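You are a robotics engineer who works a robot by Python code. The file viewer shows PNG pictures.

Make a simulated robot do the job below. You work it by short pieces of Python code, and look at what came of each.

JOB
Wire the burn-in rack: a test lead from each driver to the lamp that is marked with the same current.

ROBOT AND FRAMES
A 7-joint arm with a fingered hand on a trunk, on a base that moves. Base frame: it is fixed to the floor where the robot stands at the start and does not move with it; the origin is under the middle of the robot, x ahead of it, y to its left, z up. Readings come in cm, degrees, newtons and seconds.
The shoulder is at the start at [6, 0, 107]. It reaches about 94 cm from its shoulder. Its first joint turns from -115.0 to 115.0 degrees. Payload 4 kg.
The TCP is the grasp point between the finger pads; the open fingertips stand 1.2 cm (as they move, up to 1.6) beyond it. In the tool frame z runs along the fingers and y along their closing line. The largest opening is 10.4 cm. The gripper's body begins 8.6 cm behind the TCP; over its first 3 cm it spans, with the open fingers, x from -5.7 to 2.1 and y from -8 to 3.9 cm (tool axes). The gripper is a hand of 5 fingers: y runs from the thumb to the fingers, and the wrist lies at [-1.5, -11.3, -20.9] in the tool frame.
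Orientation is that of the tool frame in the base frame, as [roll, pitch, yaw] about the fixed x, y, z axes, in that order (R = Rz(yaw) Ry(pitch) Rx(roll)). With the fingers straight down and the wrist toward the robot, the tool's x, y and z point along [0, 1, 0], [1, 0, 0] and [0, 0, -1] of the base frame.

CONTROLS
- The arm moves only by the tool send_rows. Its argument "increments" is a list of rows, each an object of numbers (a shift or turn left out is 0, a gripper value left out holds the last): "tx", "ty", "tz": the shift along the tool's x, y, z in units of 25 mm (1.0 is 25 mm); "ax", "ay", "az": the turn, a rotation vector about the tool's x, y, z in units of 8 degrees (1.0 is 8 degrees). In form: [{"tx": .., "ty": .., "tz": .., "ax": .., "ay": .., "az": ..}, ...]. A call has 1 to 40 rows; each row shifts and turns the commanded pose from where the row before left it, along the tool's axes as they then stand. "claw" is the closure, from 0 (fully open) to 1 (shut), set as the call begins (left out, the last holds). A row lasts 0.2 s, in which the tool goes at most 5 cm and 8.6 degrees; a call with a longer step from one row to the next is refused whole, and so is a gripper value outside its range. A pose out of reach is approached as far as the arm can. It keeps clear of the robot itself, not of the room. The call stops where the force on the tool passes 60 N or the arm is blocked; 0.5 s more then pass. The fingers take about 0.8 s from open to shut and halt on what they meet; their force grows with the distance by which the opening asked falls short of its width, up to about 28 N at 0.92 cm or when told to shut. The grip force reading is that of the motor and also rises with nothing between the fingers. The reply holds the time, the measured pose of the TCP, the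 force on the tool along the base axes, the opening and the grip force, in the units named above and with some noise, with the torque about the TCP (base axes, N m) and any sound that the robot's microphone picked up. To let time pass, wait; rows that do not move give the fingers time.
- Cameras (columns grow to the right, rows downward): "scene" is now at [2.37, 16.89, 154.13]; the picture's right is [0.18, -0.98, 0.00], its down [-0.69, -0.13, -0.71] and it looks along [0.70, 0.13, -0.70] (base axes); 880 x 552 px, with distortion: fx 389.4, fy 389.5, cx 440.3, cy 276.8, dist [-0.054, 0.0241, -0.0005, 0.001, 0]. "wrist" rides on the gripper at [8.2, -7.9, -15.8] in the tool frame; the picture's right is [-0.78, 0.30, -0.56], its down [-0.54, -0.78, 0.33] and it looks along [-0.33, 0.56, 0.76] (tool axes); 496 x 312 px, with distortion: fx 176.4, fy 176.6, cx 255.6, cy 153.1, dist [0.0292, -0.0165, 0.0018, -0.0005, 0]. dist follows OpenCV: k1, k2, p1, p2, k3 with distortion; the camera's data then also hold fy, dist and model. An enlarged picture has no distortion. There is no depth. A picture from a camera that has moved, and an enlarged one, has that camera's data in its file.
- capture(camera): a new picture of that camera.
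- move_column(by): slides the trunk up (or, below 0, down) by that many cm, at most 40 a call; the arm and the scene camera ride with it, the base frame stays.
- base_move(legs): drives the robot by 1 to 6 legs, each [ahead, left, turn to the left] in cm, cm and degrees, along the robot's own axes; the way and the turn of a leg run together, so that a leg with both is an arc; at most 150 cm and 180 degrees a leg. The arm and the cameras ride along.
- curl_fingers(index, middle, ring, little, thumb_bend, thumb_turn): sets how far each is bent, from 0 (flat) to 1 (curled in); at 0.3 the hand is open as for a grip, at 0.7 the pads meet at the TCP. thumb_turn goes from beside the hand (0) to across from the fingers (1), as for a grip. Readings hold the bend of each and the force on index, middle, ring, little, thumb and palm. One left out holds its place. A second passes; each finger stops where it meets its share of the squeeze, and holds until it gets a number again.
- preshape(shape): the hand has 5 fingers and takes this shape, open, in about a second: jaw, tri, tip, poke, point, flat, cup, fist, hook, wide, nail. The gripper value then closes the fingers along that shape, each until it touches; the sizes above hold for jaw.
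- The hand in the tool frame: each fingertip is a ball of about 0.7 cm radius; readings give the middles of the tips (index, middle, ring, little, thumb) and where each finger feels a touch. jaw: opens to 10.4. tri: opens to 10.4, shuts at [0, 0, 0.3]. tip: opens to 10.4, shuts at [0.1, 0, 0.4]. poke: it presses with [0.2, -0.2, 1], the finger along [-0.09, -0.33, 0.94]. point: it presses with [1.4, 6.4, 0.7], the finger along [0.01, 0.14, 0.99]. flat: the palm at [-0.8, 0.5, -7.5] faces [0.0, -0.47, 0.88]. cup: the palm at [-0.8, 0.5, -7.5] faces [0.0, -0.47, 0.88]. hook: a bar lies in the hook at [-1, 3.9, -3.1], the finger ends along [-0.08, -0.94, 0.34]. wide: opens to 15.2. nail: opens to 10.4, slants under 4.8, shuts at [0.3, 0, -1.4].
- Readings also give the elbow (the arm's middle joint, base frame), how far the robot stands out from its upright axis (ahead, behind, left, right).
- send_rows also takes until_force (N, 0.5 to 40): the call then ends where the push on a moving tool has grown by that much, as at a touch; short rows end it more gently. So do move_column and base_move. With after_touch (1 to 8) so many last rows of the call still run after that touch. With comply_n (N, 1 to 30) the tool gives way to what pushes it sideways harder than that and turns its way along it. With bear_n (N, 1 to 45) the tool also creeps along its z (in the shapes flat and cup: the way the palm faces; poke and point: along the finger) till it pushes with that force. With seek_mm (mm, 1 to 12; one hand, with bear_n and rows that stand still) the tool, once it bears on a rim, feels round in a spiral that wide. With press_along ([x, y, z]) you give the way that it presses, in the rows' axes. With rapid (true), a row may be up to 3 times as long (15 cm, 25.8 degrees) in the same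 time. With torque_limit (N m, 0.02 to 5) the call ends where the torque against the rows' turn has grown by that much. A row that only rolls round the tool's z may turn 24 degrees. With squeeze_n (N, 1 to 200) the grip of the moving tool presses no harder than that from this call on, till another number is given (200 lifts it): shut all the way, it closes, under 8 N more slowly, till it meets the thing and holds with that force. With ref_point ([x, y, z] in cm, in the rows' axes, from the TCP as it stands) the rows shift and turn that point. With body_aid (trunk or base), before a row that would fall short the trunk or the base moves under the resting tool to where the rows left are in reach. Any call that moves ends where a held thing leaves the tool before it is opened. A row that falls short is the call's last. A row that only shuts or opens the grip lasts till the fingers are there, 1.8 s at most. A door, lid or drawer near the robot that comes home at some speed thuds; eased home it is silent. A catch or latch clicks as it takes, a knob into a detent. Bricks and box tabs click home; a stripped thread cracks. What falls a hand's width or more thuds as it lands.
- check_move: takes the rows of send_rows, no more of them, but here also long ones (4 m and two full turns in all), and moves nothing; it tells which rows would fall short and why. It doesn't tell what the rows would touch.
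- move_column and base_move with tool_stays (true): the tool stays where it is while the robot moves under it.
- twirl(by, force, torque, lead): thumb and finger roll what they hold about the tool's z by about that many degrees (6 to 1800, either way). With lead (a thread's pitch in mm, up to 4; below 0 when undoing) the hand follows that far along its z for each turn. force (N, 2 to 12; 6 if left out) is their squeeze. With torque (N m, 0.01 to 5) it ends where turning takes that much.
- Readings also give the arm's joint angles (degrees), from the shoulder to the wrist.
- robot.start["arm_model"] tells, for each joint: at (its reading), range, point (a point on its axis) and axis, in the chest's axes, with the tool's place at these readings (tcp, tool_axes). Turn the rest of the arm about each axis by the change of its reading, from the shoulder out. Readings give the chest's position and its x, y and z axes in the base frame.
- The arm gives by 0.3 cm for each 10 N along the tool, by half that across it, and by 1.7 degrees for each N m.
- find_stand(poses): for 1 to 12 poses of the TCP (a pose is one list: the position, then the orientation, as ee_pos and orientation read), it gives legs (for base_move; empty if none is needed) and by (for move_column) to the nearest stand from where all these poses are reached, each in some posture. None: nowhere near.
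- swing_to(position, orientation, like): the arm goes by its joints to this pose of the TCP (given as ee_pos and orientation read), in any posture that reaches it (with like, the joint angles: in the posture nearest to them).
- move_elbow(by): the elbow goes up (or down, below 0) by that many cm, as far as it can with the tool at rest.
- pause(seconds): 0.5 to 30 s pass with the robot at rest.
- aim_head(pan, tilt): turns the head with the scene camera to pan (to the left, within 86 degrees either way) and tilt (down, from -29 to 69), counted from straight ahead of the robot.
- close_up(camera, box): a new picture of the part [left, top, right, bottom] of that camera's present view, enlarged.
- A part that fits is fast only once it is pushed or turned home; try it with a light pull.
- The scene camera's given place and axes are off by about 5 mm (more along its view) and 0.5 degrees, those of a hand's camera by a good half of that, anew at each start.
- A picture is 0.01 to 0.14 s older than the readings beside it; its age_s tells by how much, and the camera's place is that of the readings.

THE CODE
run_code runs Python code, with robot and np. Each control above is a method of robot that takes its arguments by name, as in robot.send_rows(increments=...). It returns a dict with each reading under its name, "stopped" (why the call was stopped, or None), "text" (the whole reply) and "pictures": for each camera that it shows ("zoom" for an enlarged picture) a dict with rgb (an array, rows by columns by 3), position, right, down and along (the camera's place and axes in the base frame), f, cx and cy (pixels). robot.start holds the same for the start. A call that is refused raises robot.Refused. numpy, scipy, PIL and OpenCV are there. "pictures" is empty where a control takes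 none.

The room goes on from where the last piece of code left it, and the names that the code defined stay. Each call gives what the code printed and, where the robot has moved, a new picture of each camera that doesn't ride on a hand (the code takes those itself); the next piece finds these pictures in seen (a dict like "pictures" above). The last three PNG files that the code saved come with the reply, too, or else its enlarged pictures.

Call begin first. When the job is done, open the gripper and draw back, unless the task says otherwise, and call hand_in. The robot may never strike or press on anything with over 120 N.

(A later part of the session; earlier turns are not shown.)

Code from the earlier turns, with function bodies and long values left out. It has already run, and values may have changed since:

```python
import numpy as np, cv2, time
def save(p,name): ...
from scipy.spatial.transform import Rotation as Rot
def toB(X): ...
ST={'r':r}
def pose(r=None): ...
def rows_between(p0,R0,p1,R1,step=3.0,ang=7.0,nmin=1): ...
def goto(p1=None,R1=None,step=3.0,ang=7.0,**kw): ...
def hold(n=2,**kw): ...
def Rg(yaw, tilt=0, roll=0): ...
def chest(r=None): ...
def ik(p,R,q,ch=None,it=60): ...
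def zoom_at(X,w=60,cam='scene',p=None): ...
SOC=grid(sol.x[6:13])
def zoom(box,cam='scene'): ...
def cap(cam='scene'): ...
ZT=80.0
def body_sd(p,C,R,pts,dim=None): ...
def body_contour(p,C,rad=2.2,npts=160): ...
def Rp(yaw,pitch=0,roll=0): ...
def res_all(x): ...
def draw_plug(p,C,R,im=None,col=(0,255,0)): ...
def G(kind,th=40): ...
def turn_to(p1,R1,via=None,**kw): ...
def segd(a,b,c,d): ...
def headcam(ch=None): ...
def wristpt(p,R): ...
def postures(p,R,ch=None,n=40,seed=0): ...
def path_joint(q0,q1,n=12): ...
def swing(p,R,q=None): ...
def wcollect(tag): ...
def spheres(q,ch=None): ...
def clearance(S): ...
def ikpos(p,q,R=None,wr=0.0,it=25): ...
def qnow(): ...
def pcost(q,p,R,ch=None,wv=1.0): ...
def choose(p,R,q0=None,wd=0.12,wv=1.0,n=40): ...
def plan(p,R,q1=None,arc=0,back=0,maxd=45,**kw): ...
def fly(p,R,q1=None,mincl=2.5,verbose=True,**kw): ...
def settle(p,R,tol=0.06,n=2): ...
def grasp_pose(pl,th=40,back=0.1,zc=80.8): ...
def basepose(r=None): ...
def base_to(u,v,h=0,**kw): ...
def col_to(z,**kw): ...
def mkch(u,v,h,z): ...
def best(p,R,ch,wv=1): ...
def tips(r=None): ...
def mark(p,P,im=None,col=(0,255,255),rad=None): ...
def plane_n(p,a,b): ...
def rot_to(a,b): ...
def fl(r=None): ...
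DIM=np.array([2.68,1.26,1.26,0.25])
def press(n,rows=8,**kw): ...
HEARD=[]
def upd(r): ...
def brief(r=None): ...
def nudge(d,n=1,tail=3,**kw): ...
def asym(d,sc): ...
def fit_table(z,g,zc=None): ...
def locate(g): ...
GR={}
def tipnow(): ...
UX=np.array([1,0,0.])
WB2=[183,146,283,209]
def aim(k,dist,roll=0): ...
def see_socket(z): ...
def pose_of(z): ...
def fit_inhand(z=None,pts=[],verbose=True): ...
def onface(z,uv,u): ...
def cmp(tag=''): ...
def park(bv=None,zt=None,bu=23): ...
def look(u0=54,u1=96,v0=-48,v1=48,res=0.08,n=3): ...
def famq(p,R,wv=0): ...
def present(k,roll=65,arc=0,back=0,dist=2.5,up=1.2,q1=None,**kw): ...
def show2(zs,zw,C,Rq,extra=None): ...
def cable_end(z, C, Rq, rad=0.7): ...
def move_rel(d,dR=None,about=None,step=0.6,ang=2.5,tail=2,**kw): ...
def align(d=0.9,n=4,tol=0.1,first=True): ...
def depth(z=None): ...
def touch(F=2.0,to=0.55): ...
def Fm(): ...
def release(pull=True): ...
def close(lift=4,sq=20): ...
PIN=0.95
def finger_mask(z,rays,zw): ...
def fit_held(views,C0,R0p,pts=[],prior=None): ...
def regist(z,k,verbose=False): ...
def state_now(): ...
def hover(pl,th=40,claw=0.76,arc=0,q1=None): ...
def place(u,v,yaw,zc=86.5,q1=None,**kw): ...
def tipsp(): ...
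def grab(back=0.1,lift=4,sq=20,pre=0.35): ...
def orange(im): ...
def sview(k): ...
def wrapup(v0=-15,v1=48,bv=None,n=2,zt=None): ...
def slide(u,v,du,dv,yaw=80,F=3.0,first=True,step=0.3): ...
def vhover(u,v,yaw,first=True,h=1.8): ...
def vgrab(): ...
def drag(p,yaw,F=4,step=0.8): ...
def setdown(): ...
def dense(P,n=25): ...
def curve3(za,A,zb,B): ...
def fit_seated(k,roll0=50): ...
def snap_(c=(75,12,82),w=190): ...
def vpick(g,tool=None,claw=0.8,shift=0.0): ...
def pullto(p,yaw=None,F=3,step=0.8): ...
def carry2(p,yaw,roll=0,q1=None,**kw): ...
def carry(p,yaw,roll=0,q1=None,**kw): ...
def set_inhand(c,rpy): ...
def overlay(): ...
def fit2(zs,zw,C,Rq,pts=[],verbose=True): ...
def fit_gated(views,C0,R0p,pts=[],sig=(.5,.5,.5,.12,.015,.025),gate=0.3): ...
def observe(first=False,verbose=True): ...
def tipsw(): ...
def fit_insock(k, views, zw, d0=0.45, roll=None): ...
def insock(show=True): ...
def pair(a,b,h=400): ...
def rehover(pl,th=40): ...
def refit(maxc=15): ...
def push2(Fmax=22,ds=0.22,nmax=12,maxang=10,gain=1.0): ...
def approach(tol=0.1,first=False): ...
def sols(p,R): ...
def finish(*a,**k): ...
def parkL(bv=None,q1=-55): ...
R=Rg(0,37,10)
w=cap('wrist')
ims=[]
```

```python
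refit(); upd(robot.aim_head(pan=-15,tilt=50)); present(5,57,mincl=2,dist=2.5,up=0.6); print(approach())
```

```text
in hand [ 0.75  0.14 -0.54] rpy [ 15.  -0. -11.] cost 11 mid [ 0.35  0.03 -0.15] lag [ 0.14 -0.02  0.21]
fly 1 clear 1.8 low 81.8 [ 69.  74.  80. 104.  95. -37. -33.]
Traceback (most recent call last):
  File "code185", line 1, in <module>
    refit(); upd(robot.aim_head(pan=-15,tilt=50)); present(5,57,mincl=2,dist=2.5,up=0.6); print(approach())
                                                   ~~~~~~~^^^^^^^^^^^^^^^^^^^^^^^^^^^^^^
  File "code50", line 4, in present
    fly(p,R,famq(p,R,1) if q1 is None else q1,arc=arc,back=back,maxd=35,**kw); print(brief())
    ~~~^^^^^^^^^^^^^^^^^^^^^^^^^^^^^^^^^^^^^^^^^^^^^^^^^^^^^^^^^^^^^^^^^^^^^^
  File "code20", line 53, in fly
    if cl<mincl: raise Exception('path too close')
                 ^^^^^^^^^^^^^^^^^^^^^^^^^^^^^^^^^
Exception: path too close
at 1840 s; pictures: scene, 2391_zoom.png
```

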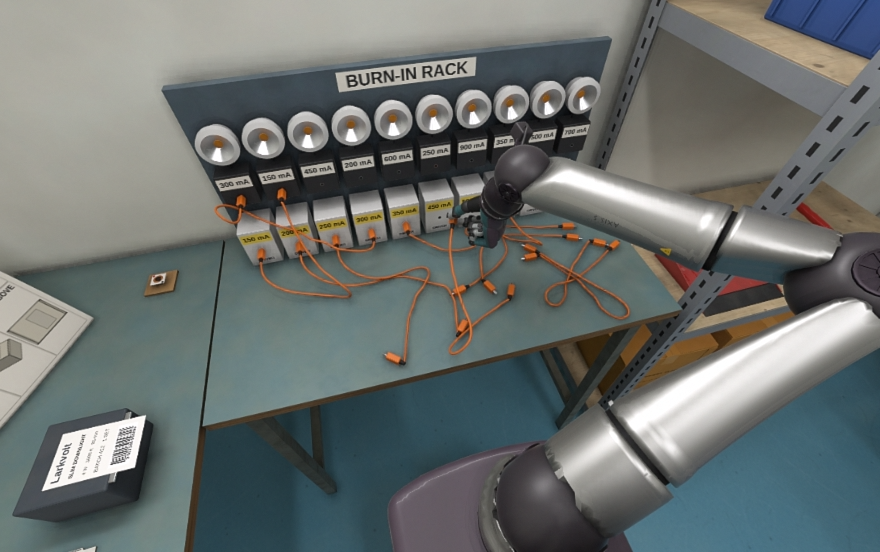

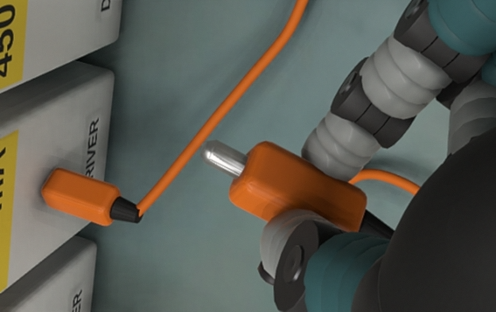

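```python
def free2(inits=((0,0),(15,0),(-15,0),(30,0),(0,-12),(15,-12))):
    zw=zoom(WB2,'wrist'); p0,R0=pose_of(zw); Rpl=R0@G('n',GR['th']).T; C0=p0+R0@GR['C_t']; zs=zoom_at(C0,50); out=[]
    for pt,yw in inits:
        Rq=Rpl@Rot.from_euler('xyz',[0,-pt,yw],degrees=True).as_matrix(); ce=cable_end(zs,C0,Rq)
        C,Rq,c=fit_gated([zs,zw],C0,Rq,[] if ce is None else [(zs,-DIM[0]/2-1.0,ce)],sig=(.5,.5,.5,.25,.3,.3))
        out.append((c,C,Rq)); print('%.0f'%c,GR['inl'],Rpl.T@(C-p0),np.round(Rot.from_matrix(Rpl.T@Rq).as_euler('xyz',degrees=True)),ce is not None)
    c,C,Rq=min(out,key=lambda o:o[0]); GR['C_t']=R0.T@(C-p0); GR['Rq_t']=R0.T@Rq; GR['ax_t']=GR['Rq_t'][:,0]; GR['tip_t']=GR['C_t']+GR['ax_t']*(DIM[0]/2+PIN)
    save({'rgb':show2(zs,zw,C,Rq,[])},'w.png')
goto((79,-5,93),Rg(0,37,62),step=1); hold(2); free2(); print(tipsp().ravel())
```

```text
49 [0.11, 0.91] [ 0.69  0.16 -0.51] [ 3. -8. -9.] True
43 [0.36, 0.93] [ 0.72  0.09 -0.55] [ -4. -29.   3.] True
43 [0.27, 1.0] [ 0.73  0.12 -0.56] [ -0. -25.  -1.] False
42 [0.38, 0.9] [ 0.7   0.11 -0.5 ] [ -6. -32.   5.] True
49 [0.11, 0.9] [ 0.69  0.16 -0.51] [ 4. -8. -9.] True
42 [0.36, 0.95] [ 0.71  0.1  -0.54] [ -4. -29.   3.] True
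Traceback (most recent call last):
  File "code50", line 10, in show2
    if extra is not None: a=mark(zs,extra,a); b=mark(zw,extra,b)
                            ~~~~^^^^^^^^^^^^
  File "code22", line 13, in mark
    uv=pr(p,X); d=(toB(X)-p['position'])@p['along']
  File "code14", line 3, in pr
    c=(toB(P)-p['position'])@np.array([p['right'],p['down'],p['along']]).T
       ~~~^^^
  File "code7", line 5, in toB
    def toB(X): return np.array(X,float)@RW.T
                       ~~~~~~~~~~~~~~~~~^~~~~
ValueError: matmul: Input operand 1 has a mismatch in its core dimension 0, with gufunc signature (n?,k),(k,m?)->(n?,m?) (size 3 is different from 0)
at 1842 s; pictures: scene, 2396_zoom.png, 2398_zoom.png
```

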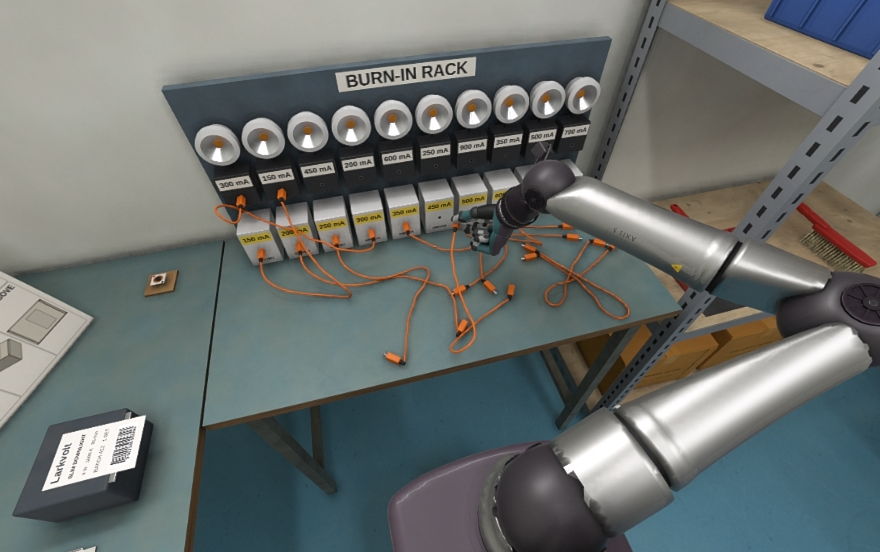

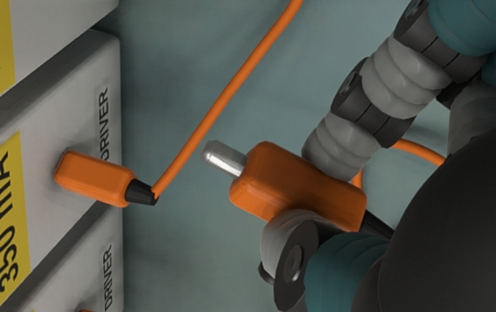

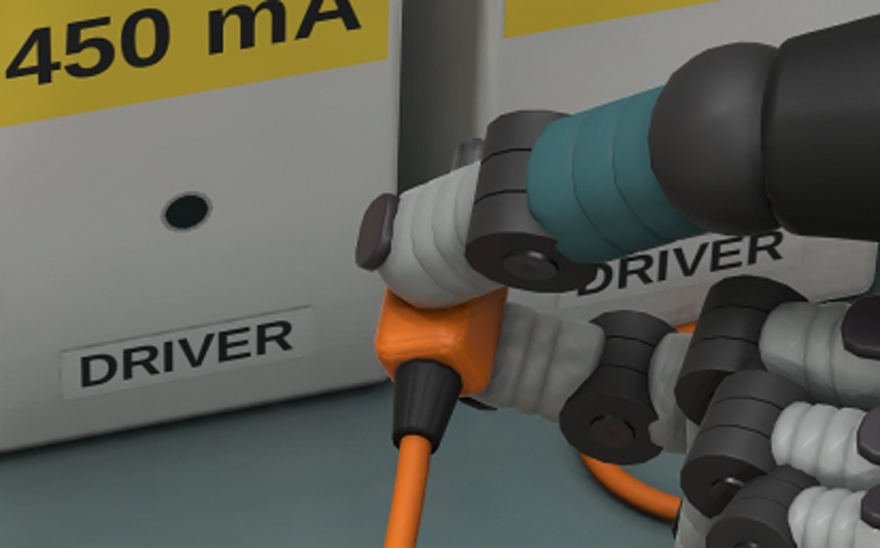

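```python
gp,gR=grasp_pose((79,-4.5,5),37,0.3,zc=86); fly(gp,gR,famq(gp,gR),maxd=25)
nudge([0,0,-3.3],n=5,tail=0,until_force=2); nudge([0,0,-2.4],n=14,tail=0,until_force=2.5); hold(1); print('down',brief())
hold(5,claw=0.78); nudge([0,0,2],n=4,tail=2)
z=zoom_at(np.array([79,-4.5,80.9]),110,'wrist'); x,qy=fit_table(z,(79.2,-4.5,5),ZT+0.8); print(x,qy)
save({'rgb':draw_plug(z,np.r_[x[:2],80.8],Rp(x[2]))},'w.png')
if qy>0.45: rehover(x,40); grab(back=0.3); refit()
```

```text
fly 3 clear 5.0 low 85.0 [ 19.  30.  32. 119.  83. -53.   3.]
down p=[78.66 -4.43 81.42] F=[ 0.3 -0.1  1.2] gap=0.96 ff=8.4,8.1
[79.21 -4.3   9.14] 0.61875
wrist fit [79.13 -4.21  9.22] 0.55 d [-0.08  0.09  0.08] [ 18.  34.  30. 122.  70. -51.  14.]
touch p=[78.53 -4.23 81.23] F=[-0.8  0.1  1.8] gap=2.25 ff=0.0,2.4
pre p=[78.51 -4.25 81.22] F=[0.5 0.2 2. ] gap=2.25 ff=0.4,1.5 [ 0.25 -1.76 -0.36  0.18  2.01 -0.29]
closed p=[78.47 -4.46 81.15] F=[-0.3  0.1  0.1] gap=1.03 ff=8.3,8.5
in hand [ 0.57 -0.01 -0.6 ] rpy [-9.  0.  9.] cost 5 mid [ 0.29  0.1  -0.17] lag [ 0.1   0.17 -0.1 ]
[ 0.3  -0.95 -0.18  0.28  1.16 -0.16]
in hand [ 0.56  0.02 -0.6 ] rpy [-8. -0.  7.] cost 4 mid [ 0.29  0.1  -0.17] lag [ 0.   -0.02 -0.07]
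lifted p=[78.54 -4.39 85.27] F=[-0.4  0.3 -0.2] gap=1.03 ff=8.4,8.4 [ 0.3  -0.95 -0.18  0.28  1.16 -0.16]
in hand [ 0.56  0.01 -0.6 ] rpy [-9.  0.  8.] cost 4 mid [ 0.29  0.1  -0.17] lag [ 0.   -0.02 -0.07]
at 1867 s; pictures: scene, w.png, g.png
```

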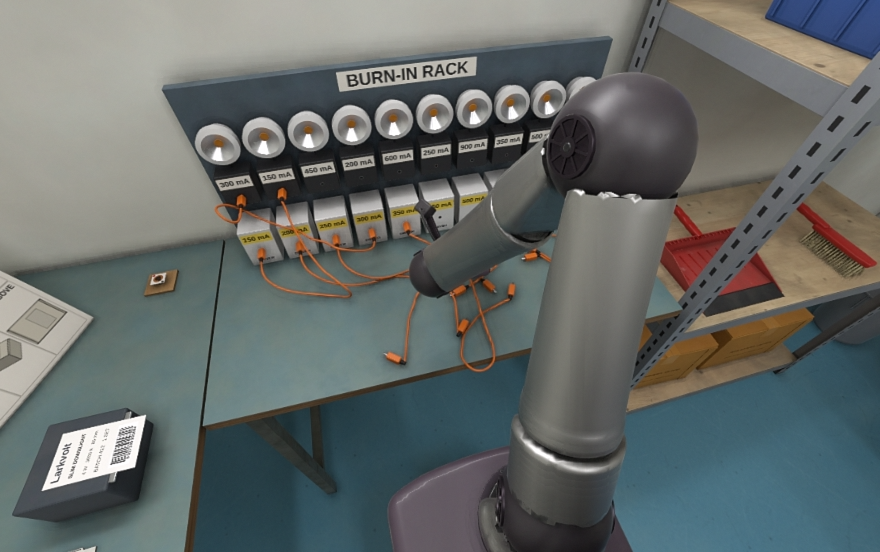

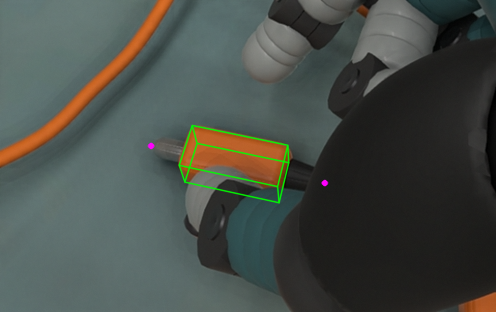

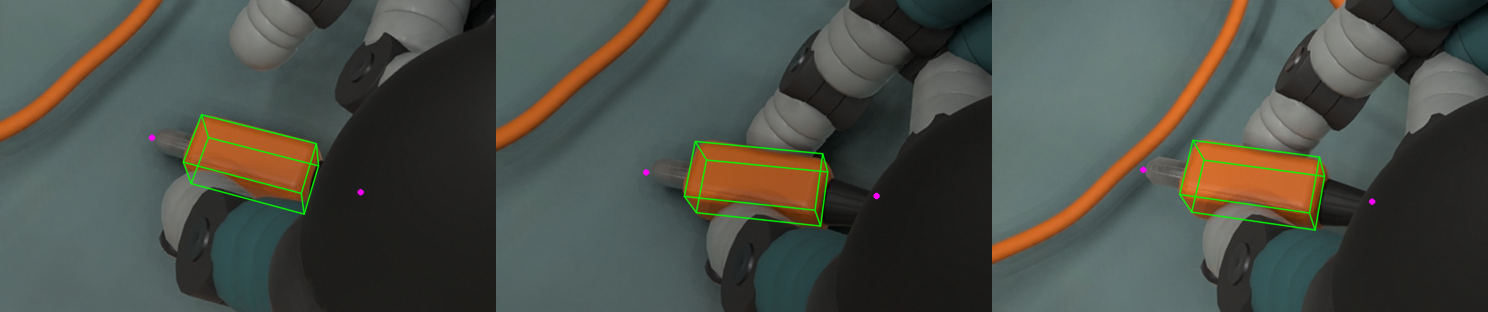

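```python
def free2(inits=((0,0),(15,0),(-15,0),(30,0))):
    zw=zoom(WB2,'wrist'); p0,R0=pose_of(zw); Rpl=R0@G('n',GR['th']).T; C0=p0+R0@GR['C_t']; zs=zoom_at(C0,50); out=[]
    for pt,yw in inits:
        Rq=Rpl@Rot.from_euler('xyz',[0,-pt,yw],degrees=True).as_matrix(); ce=cable_end(zs,C0,Rq)
        C,Rq,c=fit_gated([zs,zw],C0,Rq,[] if ce is None else [(zs,-DIM[0]/2-1.0,ce)],sig=(.5,.5,.5,.25,.3,.3))
        out.append((c,C,Rq)); print('%.0f'%c,GR['inl'],Rpl.T@(C-p0),np.round(Rot.from_matrix(Rpl.T@Rq).as_euler('xyz',degrees=True)),ce is not None)
    c,C,Rq=min(out,key=lambda o:o[0]); GR['C_t']=R0.T@(C-p0); GR['Rq_t']=R0.T@Rq; GR['ax_t']=GR['Rq_t'][:,0]; GR['tip_t']=GR['C_t']+GR['ax_t']*(DIM[0]/2+PIN)
    save({'rgb':show2(zs,zw,C,Rq,[C])},'w.png')
nudge([0,0,3],n=3,tail=0); R=Rg(0,40,45); p=np.array([81,-4,89.]); fly(p,R,famq(p,R,1),maxd=25); refit(8)
present(5,57,mincl=2,dist=2.5,up=0.6); print(approach())
```

```text
fly 2 clear 6.1 low 86.1 [ 65.  47.  74. 112. 104. -39. -15.]
in hand [ 0.63 -0.07 -0.59] rpy [-11.   0.  13.] cost 8 mid [ 0.29  0.1  -0.17] lag [ 0.07 -0.15  0.15]
fly 1 clear 3.6 low 83.6 [ 58.  55.  66. 100. 119. -38. -25.]
p=[85.87 -4.49 85.48] F=[0.8 0.7 0.1] gap=1.02 ff=8.5,8.4
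hand [ 0.39  0.25 -0.29] [-9.  0.  6.] cost 12 [0.88, 0.77] | tip-soc [-2.63 -0.21  0.98] axis [ 1.   -0.01 -0.02]
hand [ 0.41  0.22 -0.34] [-10.   0.   6.] cost 12 [0.85, 0.78] | tip-soc [-0.91  0.24 -0.03] axis [ 1.   -0.01 -0.02]
hand [ 0.4   0.23 -0.31] [-9.  0.  6.] cost 12 [0.87, 0.77] | tip-soc [-0.91 -0.09  0.03] axis [ 1.   -0.01 -0.02]
touch depth -0.02 stopped p=[88.39 -4.36 84.62] F=[ 0.2 -0.2 -0.3] gap=0.8 ff=8.6,8.5
True
at 1880 s; pictures: scene, w.png
```

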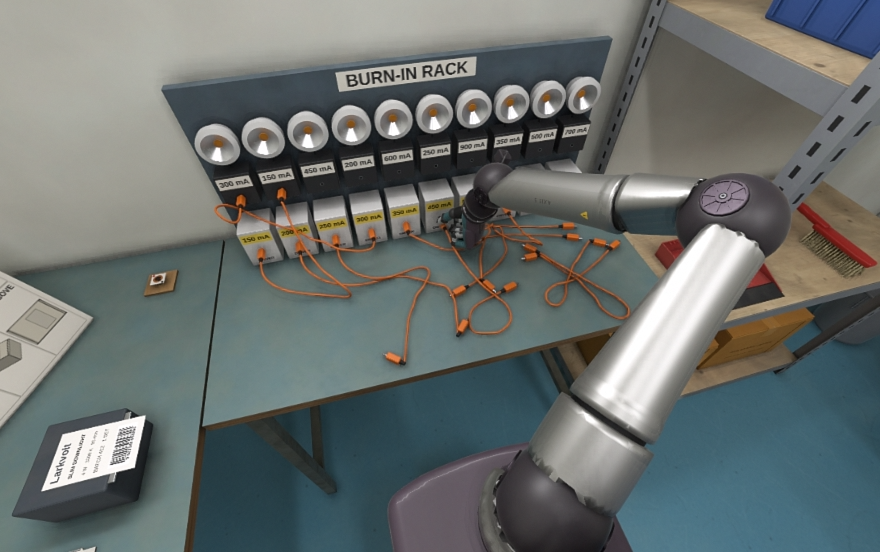

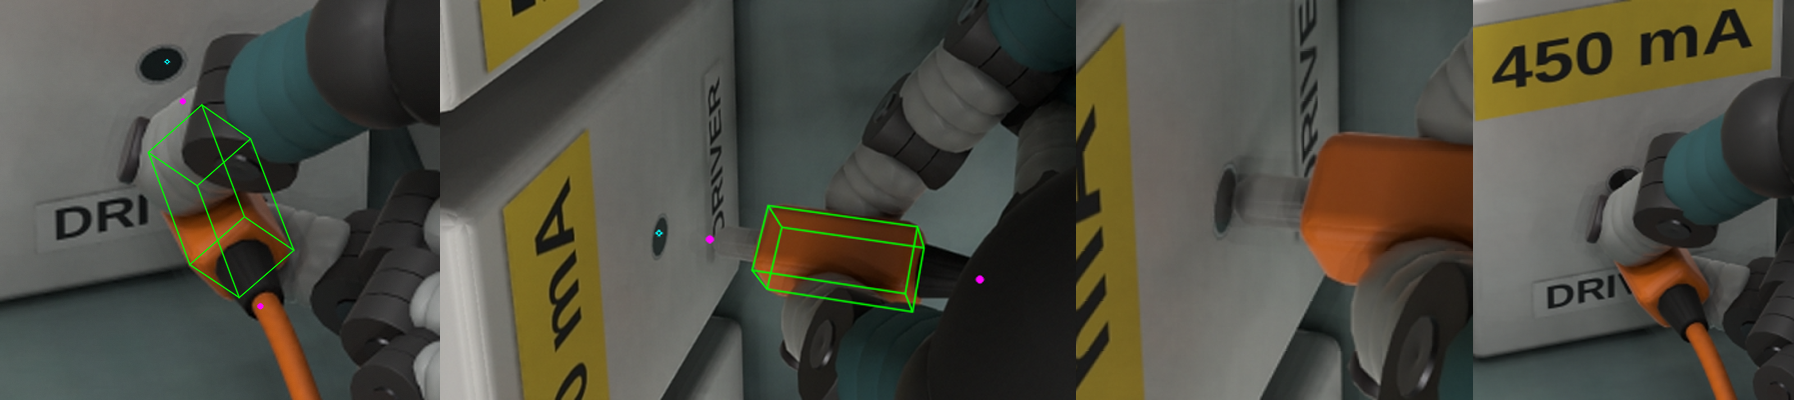

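```python
nudge([-0.9,0,0],n=3); free2(); T,a=observe(); 
zs=zoom_at(SOC[5]+[-2,0,0],40); save({'rgb':np.hstack([GR['ima'],pair(zs,zoom_at(SOC[5]+[-1.5,0,0],70,'wrist'))])},'p.png'); print(GR.get('reg_scene'),GR.get('reg_wrist'))
```

```text
35 [0.6, 0.8] [ 0.42  0.08 -0.4 ] [-30.  -3.  12.] True
49 [0.61, 0.82] [ 0.42  0.14 -0.29] [-26. -13.  15.] True
44 [0.24, 0.87] [ 0.54 -0.08 -0.77] [-20.  21.  -0.] True
40 [0.54, 0.79] [ 0.42  0.15 -0.29] [ 54. -11.  17.] False
hand [ 0.43  0.1  -0.44] [-33.  -3.  11.] cost 25 [0.5, 0.86] | tip-soc [-0.9  -0.14  0.21] axis [ 1.   -0.01  0.08]
(5, array([0.03, 0.01, 0.03])) (5, array([-0.1 , -0.08, -0.09]))
at 1881 s; pictures: scene, w.png
```

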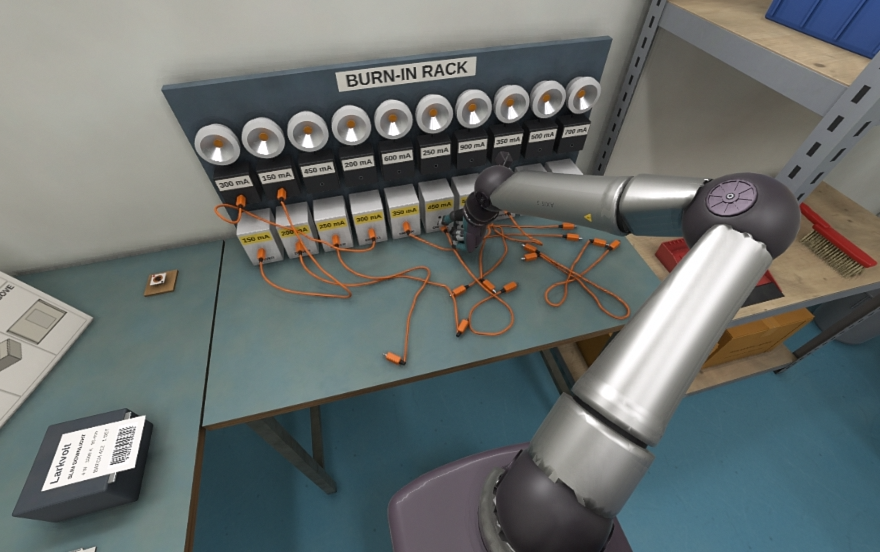

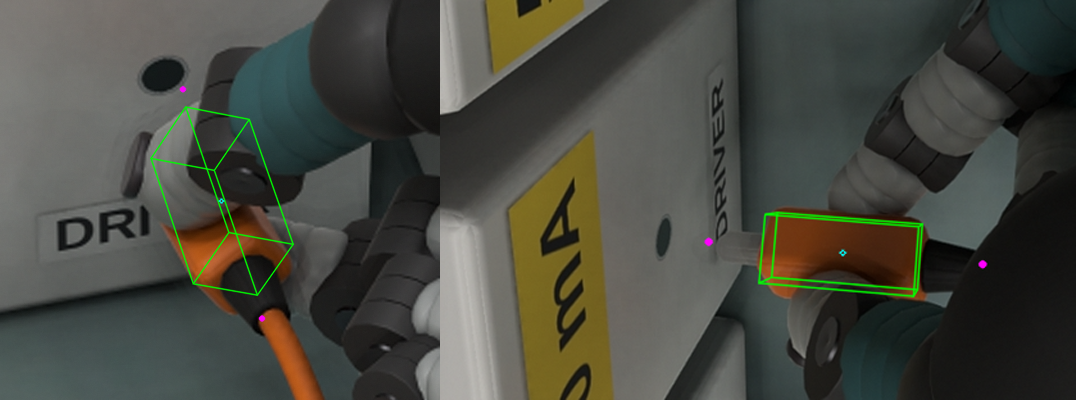

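```python
set_inhand([0.5,0.08,-0.56],[-10,6.5,7]); print(approach())
```

```text
hand [ 0.44  0.05 -0.62] [-7.  7.  7.] cost 20 [0.6, 0.79] | tip-soc [-0.9   0.21 -0.26] axis [ 0.99  0.09 -0.07]
hand [ 0.41  0.1  -0.52] [-5.  6.  7.] cost 14 [0.73, 0.79] | tip-soc [-1.02 -0.05 -0.04] axis [ 1. -0.  0.]
touch depth 0.10 stopped p=[88.58 -4.28 84.57] F=[ 0.2 -0.3  0.5] gap=0.79 ff=9.0,9.2
True
at 1886 s; pictures: scene, w.png
```

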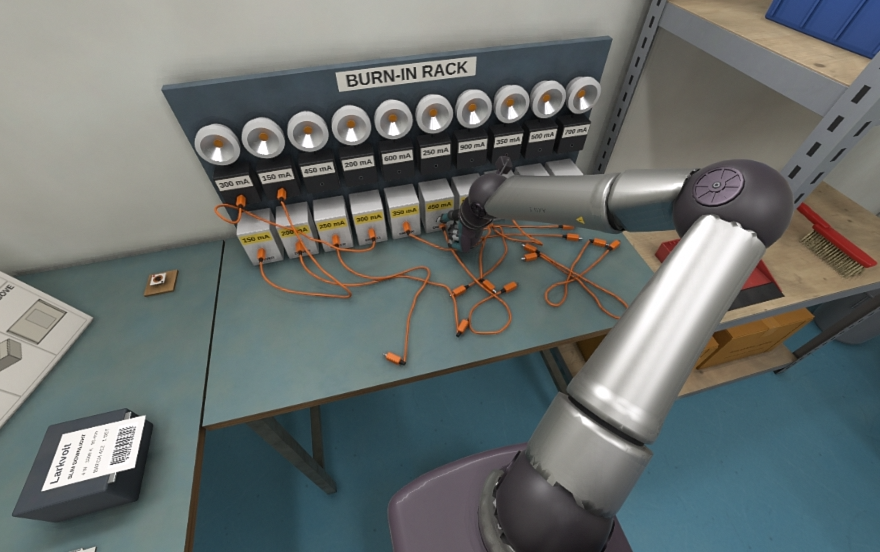

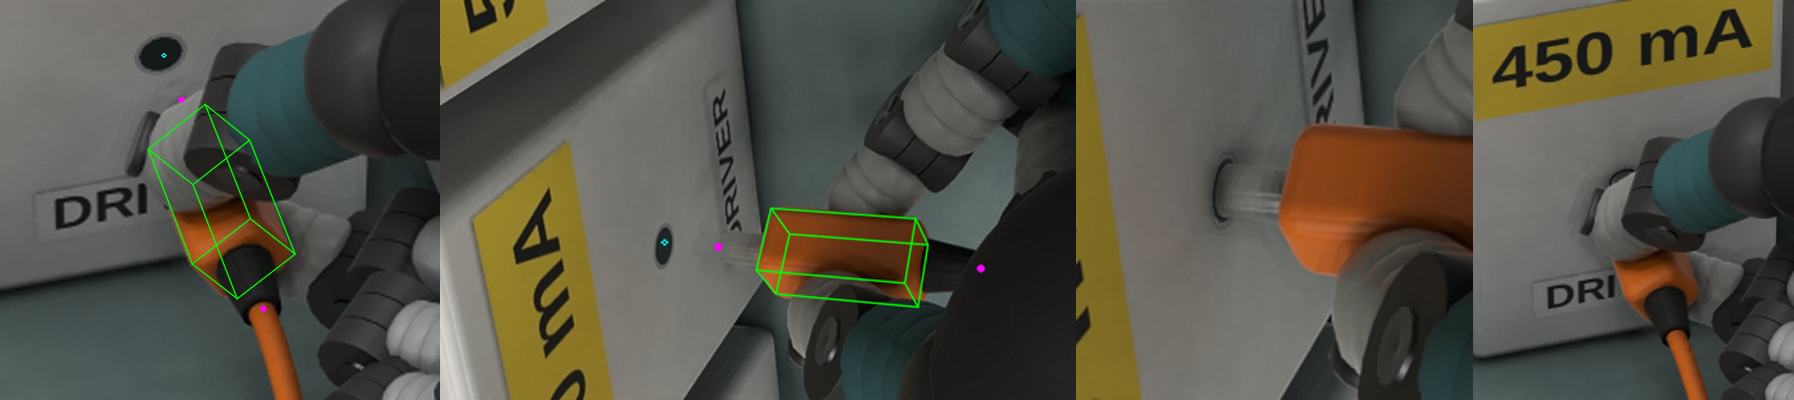

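```python
print(finish(-42,25,3,n=3))
```

```text
s 0.22 th 0 ff 18.9 19.0  | depth 0.18 yaw 0 pitch -3 roll -8 cost 14 tips [-2.26 -0.87 -0.77 -2.41  0.45  1.06] F [-3.3 -0.3  0.1]
s 0.44 th 3 ff 20.0 20.6  | depth 0.21 yaw 1 pitch -6 roll -8 cost 12 tips [-2.18 -0.89 -0.79 -2.25  0.42  0.89] F [-4.5 -0.2  1.2]
s 0.66 th 4 ff 19.2 18.2  | depth 0.17 yaw 5 pitch -5 roll -9 cost 15 tips [-1.93 -1.12 -0.77 -2.08  0.33  0.89] F [-6.3 -0.6 -1.2]
s 0.88 th 7 ff 18.8 18.6  | depth 0.34 yaw 5 pitch -5 roll -14 cost 12 tips [-1.84 -1.2  -0.77 -1.91  0.3   0.8 ] F [-7.6 -1.4 -0.8]
s 1.10 th 7 ff 19.6 18.7  | depth 0.24 yaw 6 pitch -4 roll -16 cost 5 tips [-1.76 -0.99 -0.91 -1.99  0.43  0.76] F [-9.3 -1.7 -1.5]
s 1.32 th 10 ff 21.3 20.6  | depth 0.43 yaw 6 pitch -6 roll -15 cost 21 tips [-1.66 -1.13 -0.91 -1.94  0.36  0.77] F [-10.5  -2.3  -0.6]
s 1.54 th 10 ff 20.9 21.0  | depth 0.38 yaw 7 pitch -5 roll -17 cost 18 tips [-1.7  -1.29 -0.79 -1.94  0.1   0.83] F [-13.7  -2.    0.3]
s 1.76 th 10 ff 21.6 22.6  | depth 0.37 yaw 6 pitch -6 roll -21 cost 21 tips [-1.56 -1.09 -0.81 -1.89  0.44  0.72] F [-17.2  -2.6   0.5]
s 1.98 th 10 ff 19.7 22.3  | depth 0.40 yaw 7 pitch -7 roll -23 cost 29 tips [-1.2  -1.16 -0.84 -1.89  0.38  0.68] F [-16.7  -1.3   1.7]
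s 2.20 th 10 ff 19.0 22.1  | depth 0.52 yaw 7 pitch -7 roll -24 cost 30 tips [-0.95 -1.15 -0.68 -1.76  0.39  0.75] F [-18.8  -1.2   1.8]
s 2.42 th 10 ff 19.7 21.9  | depth 0.42 yaw 8 pitch -6 roll -25 cost 33 tips [-0.82 -1.22 -0.6  -1.7   0.28  0.65] F [-18.5  -1.9   0.2]
s 2.64 th 10 ff 19.5 22.4  | depth 0.72 yaw 4 pitch -8 roll 12 cost 55 tips [-0.76 -1.19 -0.53 -1.67  0.38  0.78] F [-20.3  -2.5   1.3]
False
at 1898 s; pictures: scene, p.png
```

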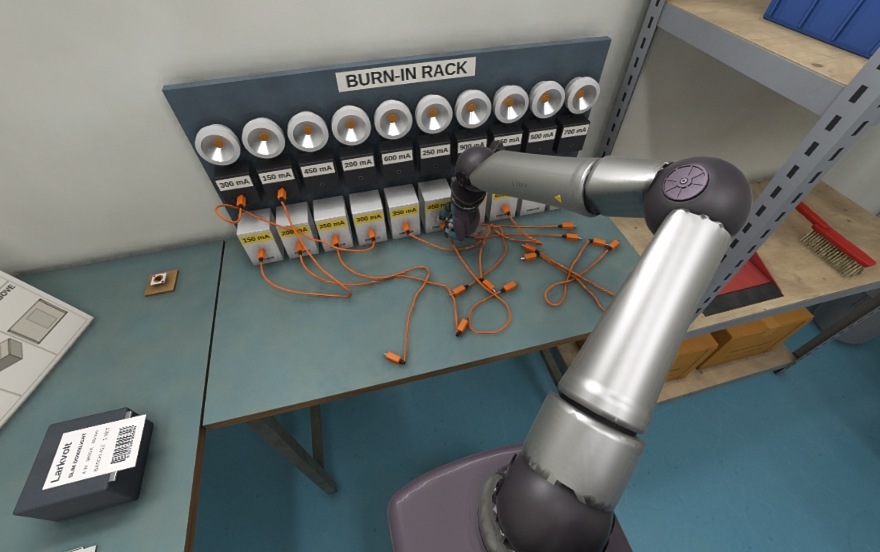

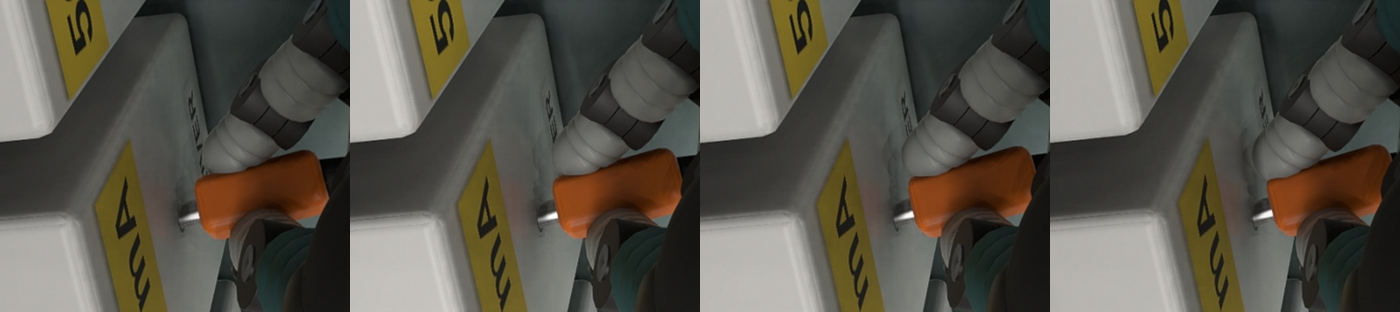

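```python
def push2(Fmax=17,ds=0.2,nmax=16,maxang=10,gain=1.0,kv=0.7):
    n0=len(HEARD); snapped=lambda: any('snap' in str(h[1]) for h in HEARD[n0:]); k=GR['k']
    tips=lambda: np.array(ST['r']['fingertips'])[[0,4]]
    p0,R0=pose(); t0=tips(); M0=p0+R0@t0.mean(0); b0=R0@(t0[1]-t0[0]); n=np.cross(b0,UX); n/=np.linalg.norm(n)
    b=np.cross(UX,n); b*=np.sign(b@b0)
    ang=lambda b: np.arcsin(b[0]/np.linalg.norm(b))
    pc,Rc=p0.copy(),R0.copy(); s=0; ims=[]; th=0; lat=np.zeros(3); adv=True; waits=0
    for i in range(nmax):
        t=tips(); s+=ds*adv
        want=np.clip(gain*(ang(b0)-ang(R0@(t[1]-t[0]))),-0.05,np.radians(maxang)); th+=np.clip(want-th,-0.06,0.06)
        Rn=Rot.from_rotvec(n*th).as_matrix()@R0
        pn=M0-Rn@t.mean(0)+lat; pn[0]=(M0-Rn@t0.mean(0))[0]+s
        r=upd(robot.send_rows(increments=rows_between(pc,Rc,pn,Rn,0.15,2)+[{'tx':0}]*2)); pc,Rc=pn,Rn
        F=Fm(); x,C,Rq=insock(False); ims.append(GR['imt'][:,100:450]); a=Rq[:,0]; tb,tn=np.degrees(a@b),np.degrees(a@n)
        print('s %.1f th %.0f lat %.2f %.2f'%(s,np.degrees(th),lat@b,lat@n),'| depth %.2f tilt b %.0f n %.0f cost %.0f'%(x[0],tb,tn,GR['ci']),'| tips',np.round(tipsw()[:,0]-SOC[k][0],1),'F',np.round(F,1),'SNAP' if snapped() else '')
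        if snapped() or r['stopped'] or -F[0]>Fmax or (tipsw()[:,0].max()-SOC[k][0])>-0.9: break
        dl=kv*2.2*np.radians(np.clip(tb,-6,6))*(abs(tb)>1.5)*b+0.5*kv*2.2*np.radians(np.clip(tn,-5,5))*(4<abs(tn)<12)*n
        lat+=dl; lat*=min(1,0.7/max(np.linalg.norm(lat),1e-6))
        adv=abs(tb)<4.5 or waits>=3; waits=0 if adv else waits+1
    GR['imp']=np.hstack(ims[-4:]); save({'rgb':GR['imp']},'p.png')
    if snapped() and -Fm()[0]<9: press(10,3)
    return snapped()
def insock(show=True):
    k=GR['k']; zw=zoom(WB2,'wrist'); zs=zoom_at(SOC[k]+[-1.5,0,0],50)
    for z in (zw,zs):
        d=GR.get('reg_'+z['cam'],(None,np.zeros(3)))
        if d[0]==k: z['position']=z['position']+toB(d[1])
    x,(C,Rq),c=fit_insock(k,[zs,zw],zw); GR['imi']=show2(zs,zw,C,Rq,[SOC[k]]); GR['imt']=zw['rgb']; GR['ci']=c
    if show: print('depth %.2f yaw %.0f pitch %.0f roll %.0f'%tuple(x[:4]),'cost %.0f'%c,'F',np.round(Fm(),1))
    return x,C,Rq
push=push2
nudge([-0.6,0,0],n=4,tail=1); hold(3,claw=1.0,squeeze_n=12); nudge([-0.7,0,0],n=7,tail=1); print(brief()); nudge([-1.5,0,0],n=7,tail=1); print(brief(),tipsp().ravel())
save({'rgb':pair(zoom_at(SOC[5]+[-3.5,0,0],60),zoom(WB2,'wrist'))},'w.png')
```

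```text
p=[89.92 -4.54 84.94] F=[ 1.7 -1.8 -2.3] gap=0.47 ff=14.0,11.1
p=[88.29 -4.48 85.06] F=[ 0.9 -0.1 -0.7] gap=0.4 ff=5.0,4.9 [ 0.36 -1.01 -0.38 -0.32  0.94 -0.62]
at 1904 s; pictures: scene, w.png
```

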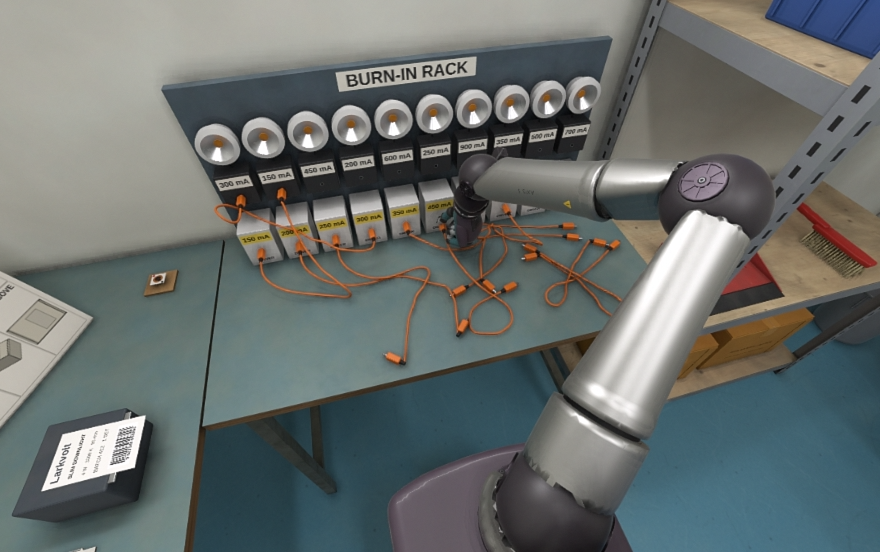

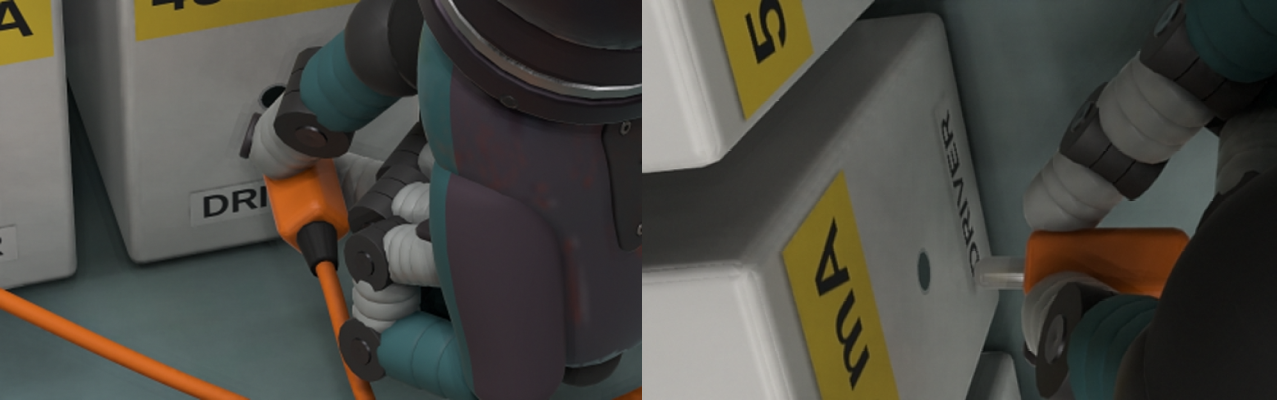

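```python
def regrip(u,v,yaw,dy=0,th=40,back=0.4,claw=0.78):
    gp,gR=grasp_pose((u,v,yaw),GR['th'],0.0,zc=85.5); fly(gp,gR,famq(gp,gR),maxd=25)
    nudge([0,0,-2.8],n=5,tail=0,until_force=2); nudge([0,0,-2.4],n=14,tail=0,until_force=2.5); hold(1); print('down',brief())
    hold(5,claw=claw); nudge([0,0,2],n=4,tail=2)
    g=(u-0.4,v,yaw+dy); z=zoom_at(np.array([u,v,80.9]),110,'wrist'); x,qy=fit_table(z,g,ZT+0.8); print(x,qy)
    save({'rgb':draw_plug(z,np.r_[x[:2],80.8],Rp(x[2]))},'w.png')
    if qy<0.45: raise Exception('not found')
    rehover(x,th); grab(back=back); refit()
nudge([-4,0,1.5],n=5,tail=0); regrip(80.3,-3.8,0,dy=12)
```

```text
fly 2 clear 3.8 low 83.8 [ 14.  34.  30. 116.  84. -57.   9.]
down p=[80.18 -3.87 81.58] F=[ 0.2 -0.2  0.1] gap=0.59 ff=4.7,4.7
[80.09 -3.75 38.65] 0.25625
Traceback (most recent call last):
  File "code193", line 9, in <module>
    nudge([-4,0,1.5],n=5,tail=0); regrip(80.3,-3.8,0,dy=12)
                                  ~~~~~~^^^^^^^^^^^^^^^^^^^
  File "code193", line 7, in regrip
    if qy<0.45: raise Exception('not found')
                ^^^^^^^^^^^^^^^^^^^^^^^^^^^^
Exception: not found
at 1918 s; pictures: scene, w.png
```

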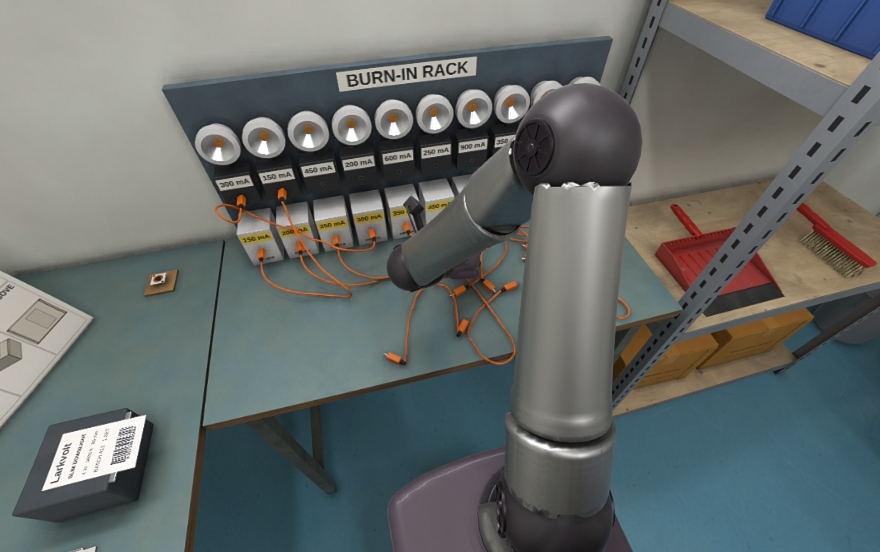

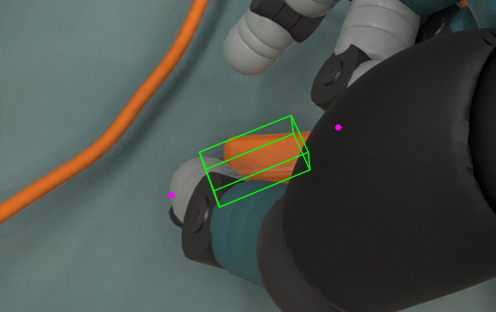

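```python
gp,gR=grasp_pose((79.1,-4.1,20),40,zc=80.95); goto(gp+[0,0,2.2],gR,step=1,ang=4); hold(2)
z=zoom_at(np.array([79.2,-4.1,80.9]),100,'wrist'); x,qy=fit_table(z,(79.3,-4,22),ZT+0.8); print(x,qy); save({'rgb':draw_plug(z,np.r_[x[:2],80.8],Rp(x[2]))},'w.png')
if qy>0.45: rehover(x,40); grab(back=0.4); refit()
```

```text
[79.38 -3.95 18.94] 0.56875
wrist fit [79.38 -3.9  18.84] 0.56 d [ 0.    0.05 -0.11] [ 22.  33.  28. 125.  55. -44.  17.]
touch p=[78.83 -4.36 81.24] F=[-0.2 -0.1  2. ] gap=2.19 ff=0.1,1.7
pre p=[78.76 -4.13 81.15] F=[-0.1 -0.5  3.6] gap=2.21 ff=0.1,3.3 [ 0.29 -1.88 -0.32  0.26  1.8  -0.2 ]
closed p=[78.81 -4.13 81.15] F=[0.3 0.5 3.3] gap=0.37 ff=19.9,23.2
in hand [ 0.78  0.15 -0.6 ] rpy [-2. -0.  7.] cost 4 mid [ 0.26  0.14 -0.31] lag [-0.05 -0.13  0.06]
[ 0.37 -0.94 -0.37  0.16  1.22 -0.25]
in hand [ 0.73  0.2  -0.59] rpy [-3. -0.  8.] cost 5 mid [ 0.27  0.2  -0.29] lag [ 0.09 -0.04  0.04]
lifted p=[78.8  -4.25 85.19] F=[-0.1 -0.  -0. ] gap=0.5 ff=9.5,9.5 [ 0.37 -0.94 -0.37  0.16  1.34 -0.22]
in hand [ 0.72  0.21 -0.59] rpy [-4. -0.  8.] cost 4 mid [ 0.27  0.2  -0.29] lag [ 0.1  -0.05  0.04]
at 1933 s; pictures: scene, w.png, g.png
```

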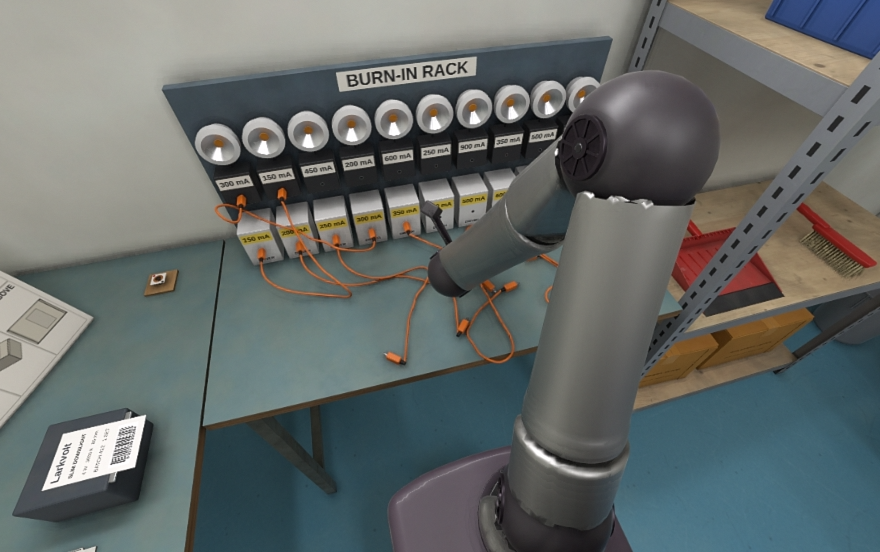

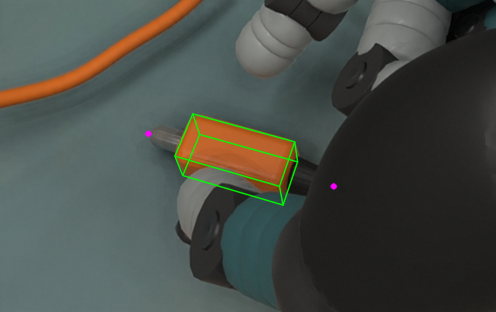

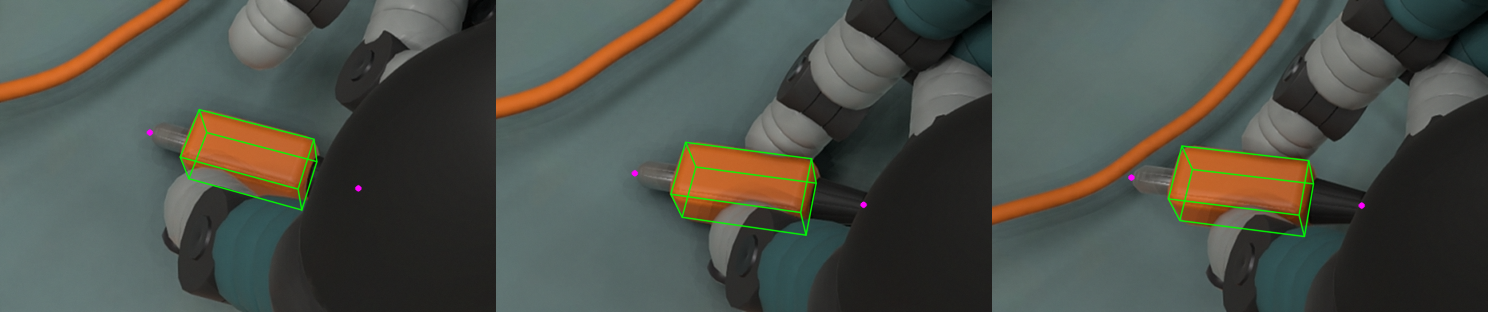

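```python
nudge([0,0,3],n=3,tail=0); R=Rg(0,40,45); p=np.array([81,-4,89.]); fly(p,R,famq(p,R,1),maxd=25); refit(8)
present(5,60,mincl=2,dist=2.5,up=0.6); print(approach())
```

```text
fly 2 clear 6.2 low 86.2 [ 65.  47.  74. 113. 103. -39. -15.]
in hand [ 0.85  0.14 -0.55] rpy [-3. -0. 14.] cost 9 mid [ 0.31  0.18 -0.24] lag [ 0.03  0.05 -0.01]
fly 1 clear 3.3 low 83.3 [ 60.  57.  68. 100. 120. -38. -27.]
p=[85.55 -4.57 85.48] F=[-0.7 -0.  -1.1] gap=0.45 ff=9.5,9.2
hand [ 0.78  0.26 -0.5 ] [-7.  0.  7.] cost 18 [0.81, 0.75] | tip-soc [-2.55 -0.21  0.82] axis [ 1.   -0.   -0.01]
hand [ 0.73  0.33 -0.28] [-6.  0.  7.] cost 14 [0.93, 0.76] | tip-soc [-0.85 -0.05 -0.03] axis [ 1.   -0.01 -0.01]
touch depth 0.19 stopped p=[88.17 -4.49 84.45] F=[-0.4 -0.1 -0.5] gap=0.22 ff=10.3,10.1
True
at 1944 s; pictures: scene, w.png
```

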